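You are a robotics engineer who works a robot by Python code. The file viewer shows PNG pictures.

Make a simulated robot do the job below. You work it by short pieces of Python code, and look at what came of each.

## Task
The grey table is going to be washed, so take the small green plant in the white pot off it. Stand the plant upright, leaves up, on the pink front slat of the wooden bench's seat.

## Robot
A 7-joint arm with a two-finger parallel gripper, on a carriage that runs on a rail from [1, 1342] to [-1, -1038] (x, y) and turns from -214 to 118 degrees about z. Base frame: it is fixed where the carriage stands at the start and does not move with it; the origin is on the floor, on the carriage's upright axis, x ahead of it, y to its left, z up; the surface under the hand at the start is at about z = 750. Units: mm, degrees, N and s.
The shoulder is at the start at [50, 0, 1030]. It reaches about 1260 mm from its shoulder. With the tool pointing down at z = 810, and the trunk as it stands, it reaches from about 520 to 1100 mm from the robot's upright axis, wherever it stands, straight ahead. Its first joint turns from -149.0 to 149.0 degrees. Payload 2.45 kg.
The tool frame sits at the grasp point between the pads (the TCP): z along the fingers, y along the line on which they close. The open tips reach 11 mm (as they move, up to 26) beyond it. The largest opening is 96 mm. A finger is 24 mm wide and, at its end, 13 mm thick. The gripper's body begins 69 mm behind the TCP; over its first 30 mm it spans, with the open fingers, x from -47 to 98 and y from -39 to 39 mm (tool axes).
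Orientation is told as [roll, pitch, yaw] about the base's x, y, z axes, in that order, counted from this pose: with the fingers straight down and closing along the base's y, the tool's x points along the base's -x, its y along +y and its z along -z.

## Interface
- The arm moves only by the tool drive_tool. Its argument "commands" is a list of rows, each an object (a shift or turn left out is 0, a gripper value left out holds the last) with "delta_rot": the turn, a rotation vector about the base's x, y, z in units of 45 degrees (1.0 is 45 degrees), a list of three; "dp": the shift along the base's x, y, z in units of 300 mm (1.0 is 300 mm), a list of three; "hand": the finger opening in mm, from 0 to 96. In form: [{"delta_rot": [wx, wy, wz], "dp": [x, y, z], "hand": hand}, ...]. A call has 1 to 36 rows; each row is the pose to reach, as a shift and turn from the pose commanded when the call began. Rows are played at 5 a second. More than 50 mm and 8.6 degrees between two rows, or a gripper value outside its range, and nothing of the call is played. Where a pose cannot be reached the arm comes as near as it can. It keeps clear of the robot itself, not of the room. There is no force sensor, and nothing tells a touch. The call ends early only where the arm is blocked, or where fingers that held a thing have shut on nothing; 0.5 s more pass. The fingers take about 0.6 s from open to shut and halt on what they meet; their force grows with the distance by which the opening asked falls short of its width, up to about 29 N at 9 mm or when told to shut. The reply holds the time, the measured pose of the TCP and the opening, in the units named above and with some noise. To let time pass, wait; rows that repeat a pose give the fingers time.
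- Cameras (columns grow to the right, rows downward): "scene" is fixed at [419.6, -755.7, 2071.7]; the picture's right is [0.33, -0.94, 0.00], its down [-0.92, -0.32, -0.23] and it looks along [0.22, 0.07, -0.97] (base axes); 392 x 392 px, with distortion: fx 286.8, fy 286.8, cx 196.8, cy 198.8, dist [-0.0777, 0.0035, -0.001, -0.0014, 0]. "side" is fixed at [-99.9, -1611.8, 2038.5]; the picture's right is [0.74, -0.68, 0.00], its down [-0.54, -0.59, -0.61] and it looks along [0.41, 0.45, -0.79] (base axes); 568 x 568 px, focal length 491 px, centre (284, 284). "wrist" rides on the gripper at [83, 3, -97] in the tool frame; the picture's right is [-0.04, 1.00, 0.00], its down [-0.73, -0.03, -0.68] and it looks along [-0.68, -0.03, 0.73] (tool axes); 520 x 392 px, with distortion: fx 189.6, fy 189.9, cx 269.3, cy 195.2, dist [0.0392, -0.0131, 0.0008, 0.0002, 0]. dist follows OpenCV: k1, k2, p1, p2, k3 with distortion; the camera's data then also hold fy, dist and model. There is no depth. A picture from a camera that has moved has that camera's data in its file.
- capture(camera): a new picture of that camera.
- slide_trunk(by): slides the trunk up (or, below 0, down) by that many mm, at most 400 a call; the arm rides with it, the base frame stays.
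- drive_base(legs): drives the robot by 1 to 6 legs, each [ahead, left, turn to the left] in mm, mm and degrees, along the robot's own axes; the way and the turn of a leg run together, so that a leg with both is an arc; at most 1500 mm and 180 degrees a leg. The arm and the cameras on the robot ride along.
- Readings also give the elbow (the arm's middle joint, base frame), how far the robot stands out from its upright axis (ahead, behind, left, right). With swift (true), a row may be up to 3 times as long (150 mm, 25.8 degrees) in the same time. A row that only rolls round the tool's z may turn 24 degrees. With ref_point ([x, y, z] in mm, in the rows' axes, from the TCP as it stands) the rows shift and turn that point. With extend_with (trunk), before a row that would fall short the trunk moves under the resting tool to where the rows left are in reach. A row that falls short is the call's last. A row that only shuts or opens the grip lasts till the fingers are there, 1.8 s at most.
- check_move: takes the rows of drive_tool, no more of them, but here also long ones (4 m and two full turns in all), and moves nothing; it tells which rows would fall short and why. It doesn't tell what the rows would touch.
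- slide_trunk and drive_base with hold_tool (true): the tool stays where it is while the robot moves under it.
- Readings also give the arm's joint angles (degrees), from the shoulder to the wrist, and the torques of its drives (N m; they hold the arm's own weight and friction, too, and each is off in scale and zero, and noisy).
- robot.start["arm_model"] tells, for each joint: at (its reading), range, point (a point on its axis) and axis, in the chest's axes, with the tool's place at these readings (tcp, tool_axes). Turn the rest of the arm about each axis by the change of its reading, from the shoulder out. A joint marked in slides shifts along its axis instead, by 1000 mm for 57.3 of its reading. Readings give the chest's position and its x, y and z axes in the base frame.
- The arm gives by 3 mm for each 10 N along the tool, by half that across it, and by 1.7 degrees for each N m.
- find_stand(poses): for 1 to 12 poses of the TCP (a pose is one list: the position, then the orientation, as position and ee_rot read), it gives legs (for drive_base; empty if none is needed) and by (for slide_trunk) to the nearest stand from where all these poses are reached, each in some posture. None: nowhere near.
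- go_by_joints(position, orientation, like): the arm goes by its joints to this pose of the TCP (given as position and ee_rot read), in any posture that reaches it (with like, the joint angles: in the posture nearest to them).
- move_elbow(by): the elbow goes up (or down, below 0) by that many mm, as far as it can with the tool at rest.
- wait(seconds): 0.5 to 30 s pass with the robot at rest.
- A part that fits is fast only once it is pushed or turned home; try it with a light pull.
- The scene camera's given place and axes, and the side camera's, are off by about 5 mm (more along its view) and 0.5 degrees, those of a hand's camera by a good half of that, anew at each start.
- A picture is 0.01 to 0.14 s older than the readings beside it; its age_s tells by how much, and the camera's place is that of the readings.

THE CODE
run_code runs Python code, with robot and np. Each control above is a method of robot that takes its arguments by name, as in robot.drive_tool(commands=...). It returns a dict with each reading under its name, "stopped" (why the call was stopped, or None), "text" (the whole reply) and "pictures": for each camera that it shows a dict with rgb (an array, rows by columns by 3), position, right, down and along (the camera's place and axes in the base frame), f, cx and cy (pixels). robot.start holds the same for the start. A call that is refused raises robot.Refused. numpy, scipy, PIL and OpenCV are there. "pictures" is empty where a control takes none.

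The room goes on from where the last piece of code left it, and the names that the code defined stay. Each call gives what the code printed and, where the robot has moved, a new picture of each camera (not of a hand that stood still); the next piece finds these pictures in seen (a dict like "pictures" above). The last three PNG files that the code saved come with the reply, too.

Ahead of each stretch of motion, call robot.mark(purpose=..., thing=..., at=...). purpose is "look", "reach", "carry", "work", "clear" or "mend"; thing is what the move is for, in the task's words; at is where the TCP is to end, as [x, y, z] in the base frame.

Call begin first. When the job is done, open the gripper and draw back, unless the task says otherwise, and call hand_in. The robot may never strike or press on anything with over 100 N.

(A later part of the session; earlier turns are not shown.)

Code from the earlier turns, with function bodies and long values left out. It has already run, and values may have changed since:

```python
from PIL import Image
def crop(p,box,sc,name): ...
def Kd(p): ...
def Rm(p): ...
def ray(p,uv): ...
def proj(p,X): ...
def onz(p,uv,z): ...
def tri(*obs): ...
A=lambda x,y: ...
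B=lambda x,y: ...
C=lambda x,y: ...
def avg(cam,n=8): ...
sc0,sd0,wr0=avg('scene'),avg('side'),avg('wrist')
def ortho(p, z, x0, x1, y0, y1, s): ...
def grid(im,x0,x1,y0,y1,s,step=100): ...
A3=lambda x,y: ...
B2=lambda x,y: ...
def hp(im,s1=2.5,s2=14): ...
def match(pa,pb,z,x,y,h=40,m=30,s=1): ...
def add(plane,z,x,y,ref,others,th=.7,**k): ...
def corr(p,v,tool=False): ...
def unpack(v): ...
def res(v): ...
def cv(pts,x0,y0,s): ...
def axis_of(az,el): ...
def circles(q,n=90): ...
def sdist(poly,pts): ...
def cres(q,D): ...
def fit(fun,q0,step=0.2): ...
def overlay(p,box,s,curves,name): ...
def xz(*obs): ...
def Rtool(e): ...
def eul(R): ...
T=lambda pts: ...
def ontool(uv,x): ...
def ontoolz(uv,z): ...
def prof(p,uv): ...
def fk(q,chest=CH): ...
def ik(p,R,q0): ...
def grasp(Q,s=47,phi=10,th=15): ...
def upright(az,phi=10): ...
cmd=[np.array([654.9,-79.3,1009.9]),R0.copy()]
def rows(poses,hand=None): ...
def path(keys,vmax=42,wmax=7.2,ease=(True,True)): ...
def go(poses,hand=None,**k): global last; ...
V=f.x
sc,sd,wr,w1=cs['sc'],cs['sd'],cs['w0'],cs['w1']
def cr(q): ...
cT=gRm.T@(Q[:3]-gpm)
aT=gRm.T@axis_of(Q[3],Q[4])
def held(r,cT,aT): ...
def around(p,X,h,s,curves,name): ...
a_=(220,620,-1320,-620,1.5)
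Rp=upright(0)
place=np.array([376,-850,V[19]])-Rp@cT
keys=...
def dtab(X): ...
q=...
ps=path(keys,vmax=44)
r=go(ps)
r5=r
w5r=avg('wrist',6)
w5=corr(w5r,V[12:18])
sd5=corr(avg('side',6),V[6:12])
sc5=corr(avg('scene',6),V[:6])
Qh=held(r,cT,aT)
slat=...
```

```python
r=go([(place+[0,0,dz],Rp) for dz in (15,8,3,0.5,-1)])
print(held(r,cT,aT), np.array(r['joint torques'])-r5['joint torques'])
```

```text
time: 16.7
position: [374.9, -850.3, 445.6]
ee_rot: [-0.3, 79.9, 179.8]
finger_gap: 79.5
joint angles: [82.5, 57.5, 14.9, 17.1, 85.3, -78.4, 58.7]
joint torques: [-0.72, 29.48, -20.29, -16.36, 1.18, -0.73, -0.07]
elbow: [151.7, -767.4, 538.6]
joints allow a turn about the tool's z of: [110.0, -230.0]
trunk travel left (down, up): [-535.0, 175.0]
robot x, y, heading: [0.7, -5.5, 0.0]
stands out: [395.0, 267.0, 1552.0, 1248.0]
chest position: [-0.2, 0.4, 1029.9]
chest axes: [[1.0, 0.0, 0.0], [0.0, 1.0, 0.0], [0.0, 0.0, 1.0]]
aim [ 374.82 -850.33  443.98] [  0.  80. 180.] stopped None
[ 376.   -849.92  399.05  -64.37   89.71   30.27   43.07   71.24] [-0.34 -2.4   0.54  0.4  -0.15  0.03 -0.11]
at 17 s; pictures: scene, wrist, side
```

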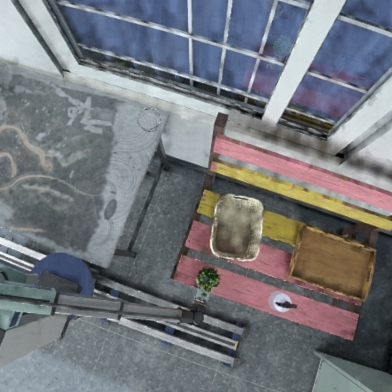

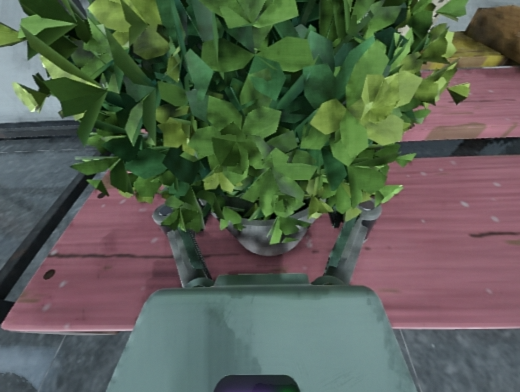

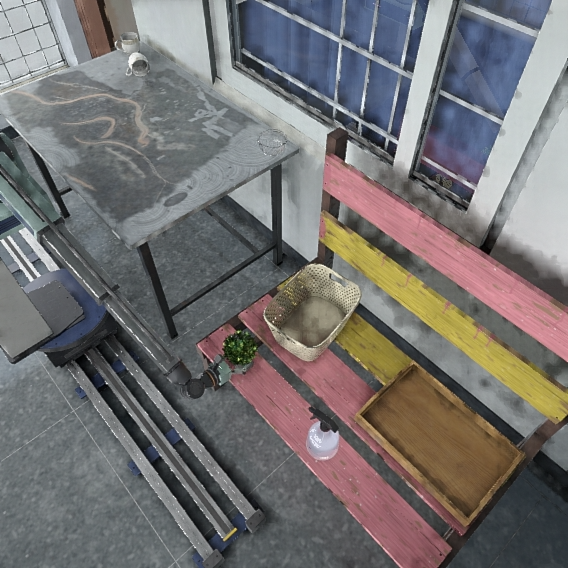

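```python
back=cmd[0]-130*Rp[:,2]+[0,0,15]
robot.mark(purpose='clear',thing='small green plant in the white pot',at=[float(v) for v in back])
Qp=held(last,cT,aT)
r=go([tuple(cmd)],96)
```

```text
time: 17.5
position: [374.0, -849.7, 443.5]
ee_rot: [-0.3, 80.0, 179.8]
finger_gap: 95.9
joint angles: [82.5, 57.4, 14.9, 17.1, 85.4, -78.5, 58.6]
joint torques: [-0.6, 30.06, -21.01, -16.16, 1.08, -0.69, -0.04]
elbow: [151.2, -768.4, 535.2]
joints allow a turn about the tool's z of: [110.0, -230.0]
trunk travel left (down, up): [-535.0, 175.0]
robot x, y, heading: [0.7, -5.5, 0.0]
stands out: [387.0, 267.0, 1552.0, 1248.0]
chest position: [-0.2, 0.4, 1029.9]
chest axes: [[1.0, 0.0, 0.0], [0.0, 1.0, 0.0], [0.0, 0.0, 1.0]]
aim [ 374.82 -850.33  443.98] [  0.  80. 180.] stopped None
at 18 s; pictures: scene, wrist, side
```

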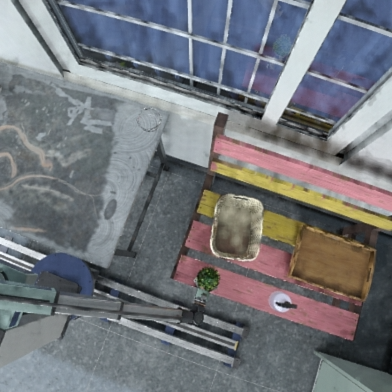

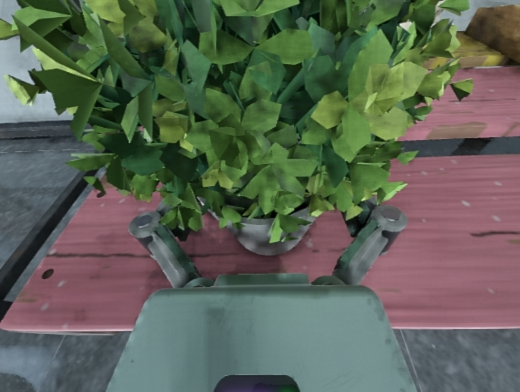

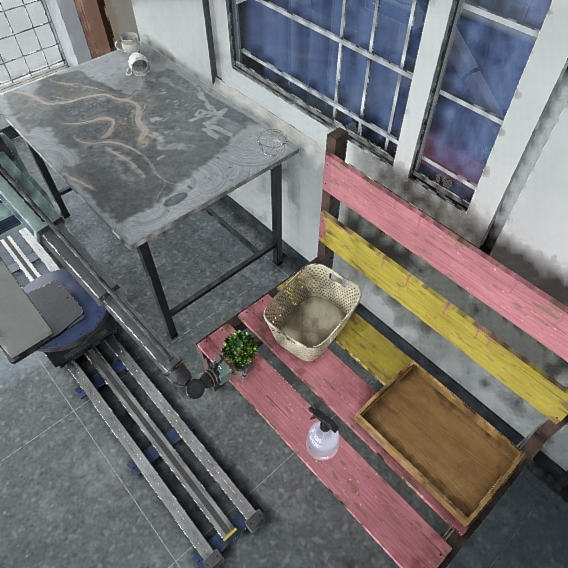

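```python
ps=path([tuple(cmd),(cmd[0]-75*Rp[:,2]+[0,0,-3],Rp),(back,Rp)],vmax=32)
r=go(ps,96)
w6=corr(avg('wrist',4),V[12:18]); sd6=corr(avg('side',8),V[6:12]); sc6=corr(avg('scene',8),V[:6])
overlay(w6,(0,0,520,392),2,list(circles(Qp))+slat[:1],'a.png');around(sd6,Qp[:3],60,8,[],'b.png')
d=np.abs(sd6['rgb'].astype(int)-sd0['rgb']).clip(0,85).astype('u1')*3
Image.fromarray(np.hstack([sd6['rgb'],d])).save('c.png')
```

```text
time: 19.3
position: [247.7, -849.9, 480.8]
ee_rot: [-0.2, 79.9, 179.6]
finger_gap: 95.9
joint angles: [91.1, 59.0, 14.2, 16.3, 80.8, -85.8, 59.3]
joint torques: [-0.22, 29.78, -19.4, -15.04, 1.09, -0.75, 0.02]
elbow: [37.4, -762.9, 571.4]
joints allow a turn about the tool's z of: [110.0, -230.0]
trunk travel left (down, up): [-535.0, 175.0]
robot x, y, heading: [0.7, -5.5, 0.0]
stands out: [260.0, 267.0, 1552.0, 1248.0]
chest position: [-0.2, 0.4, 1029.9]
chest axes: [[1.0, 0.0, 0.0], [0.0, 1.0, 0.0], [0.0, 0.0, 1.0]]
aim [ 246.8  -850.33  481.56] [  0.  80. 180.] stopped None
at 19 s; pictures: scene, wrist, side, a.png, b.png, c.png
```

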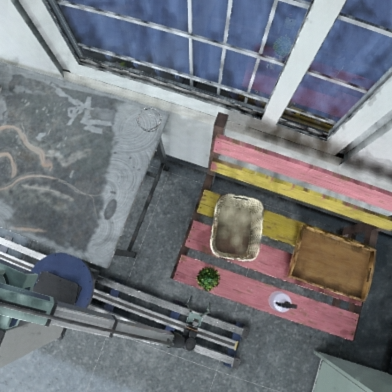

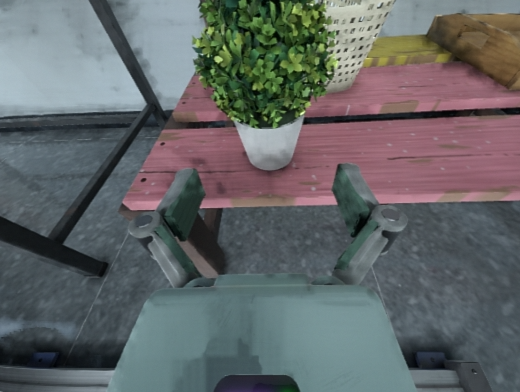

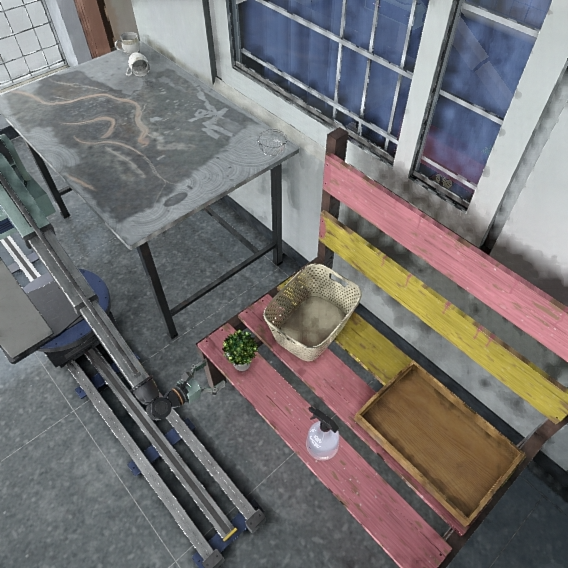

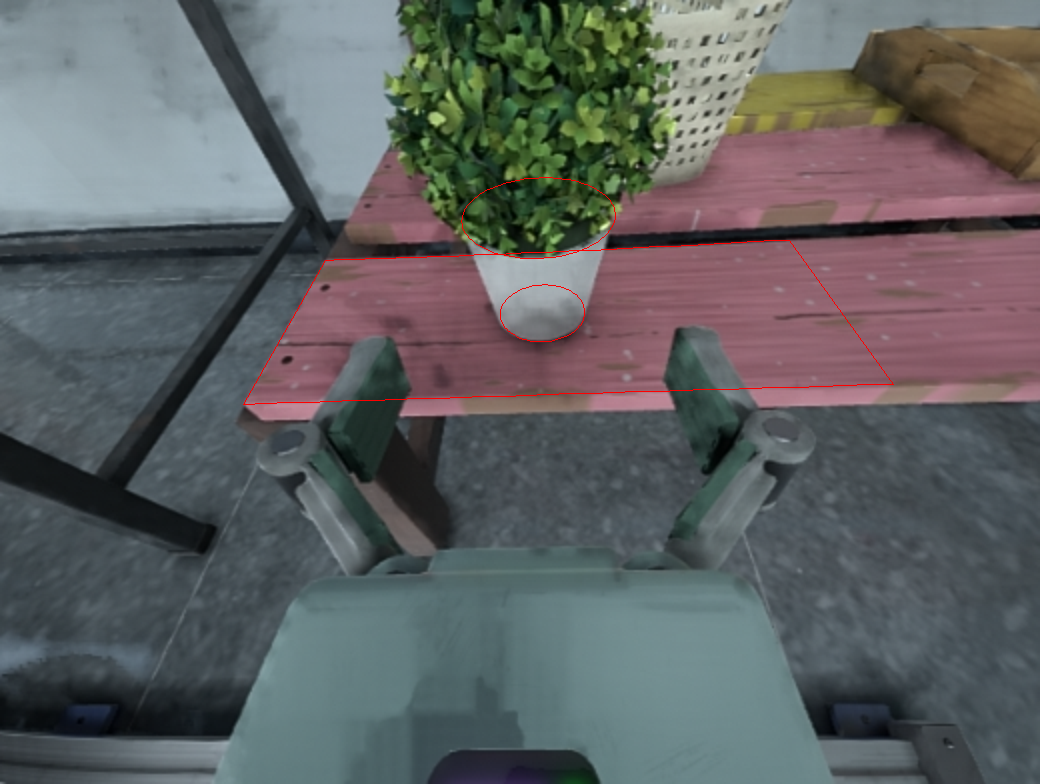

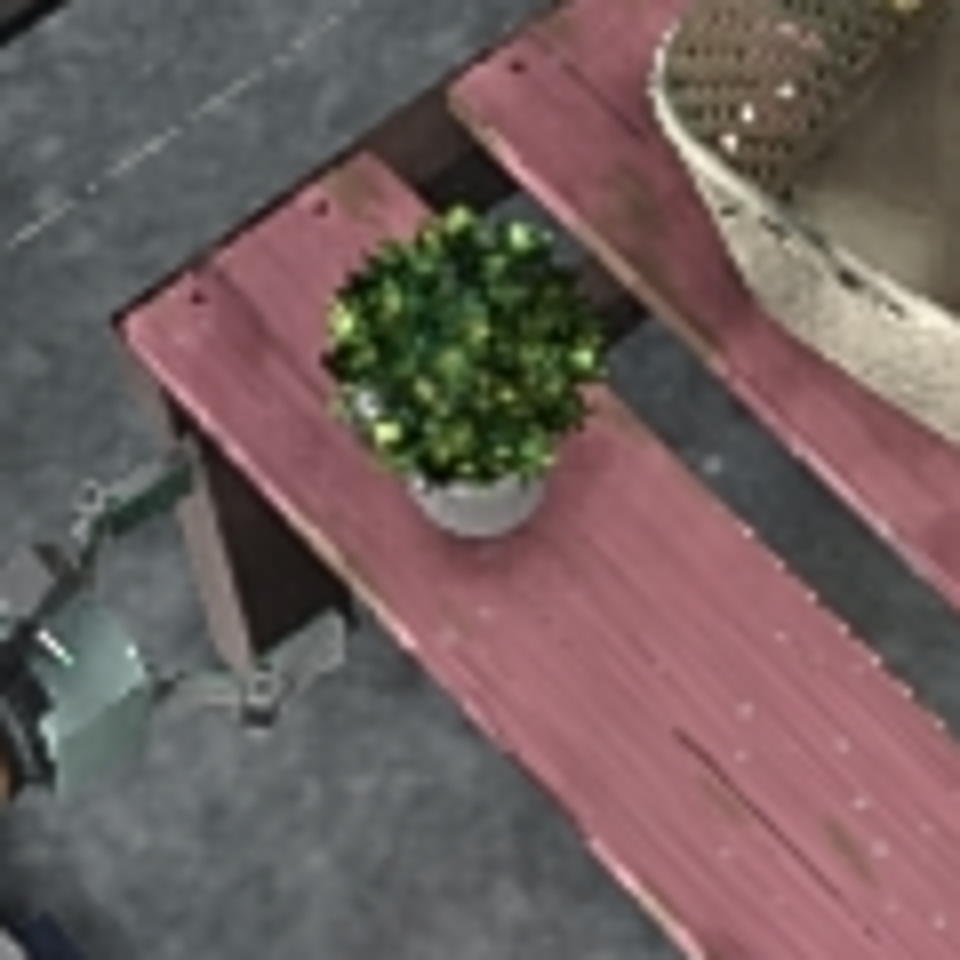

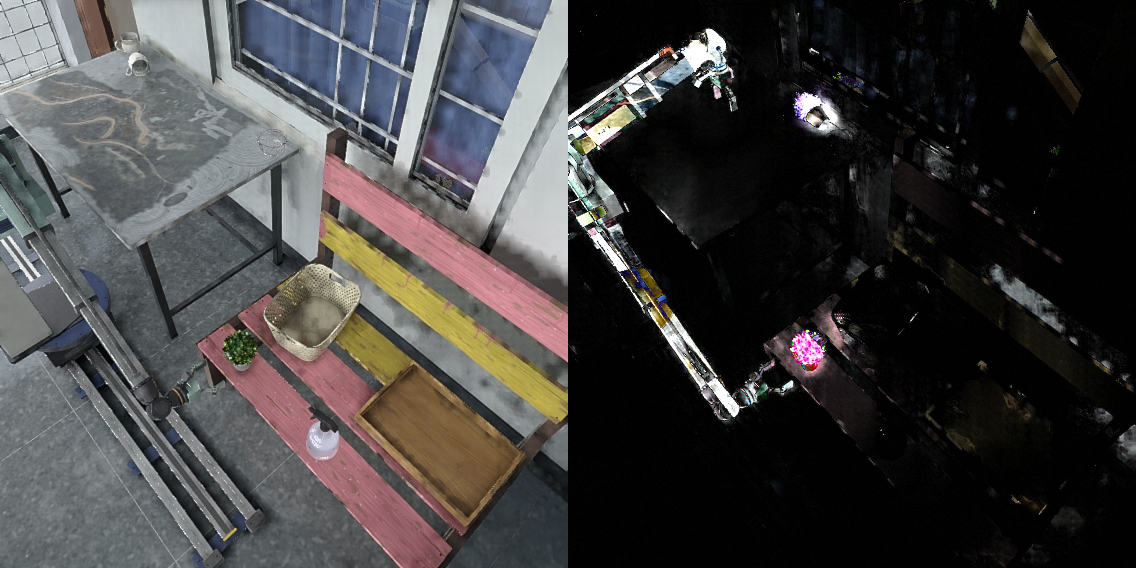

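Request:
hand_in()

```text
Handed in.
```

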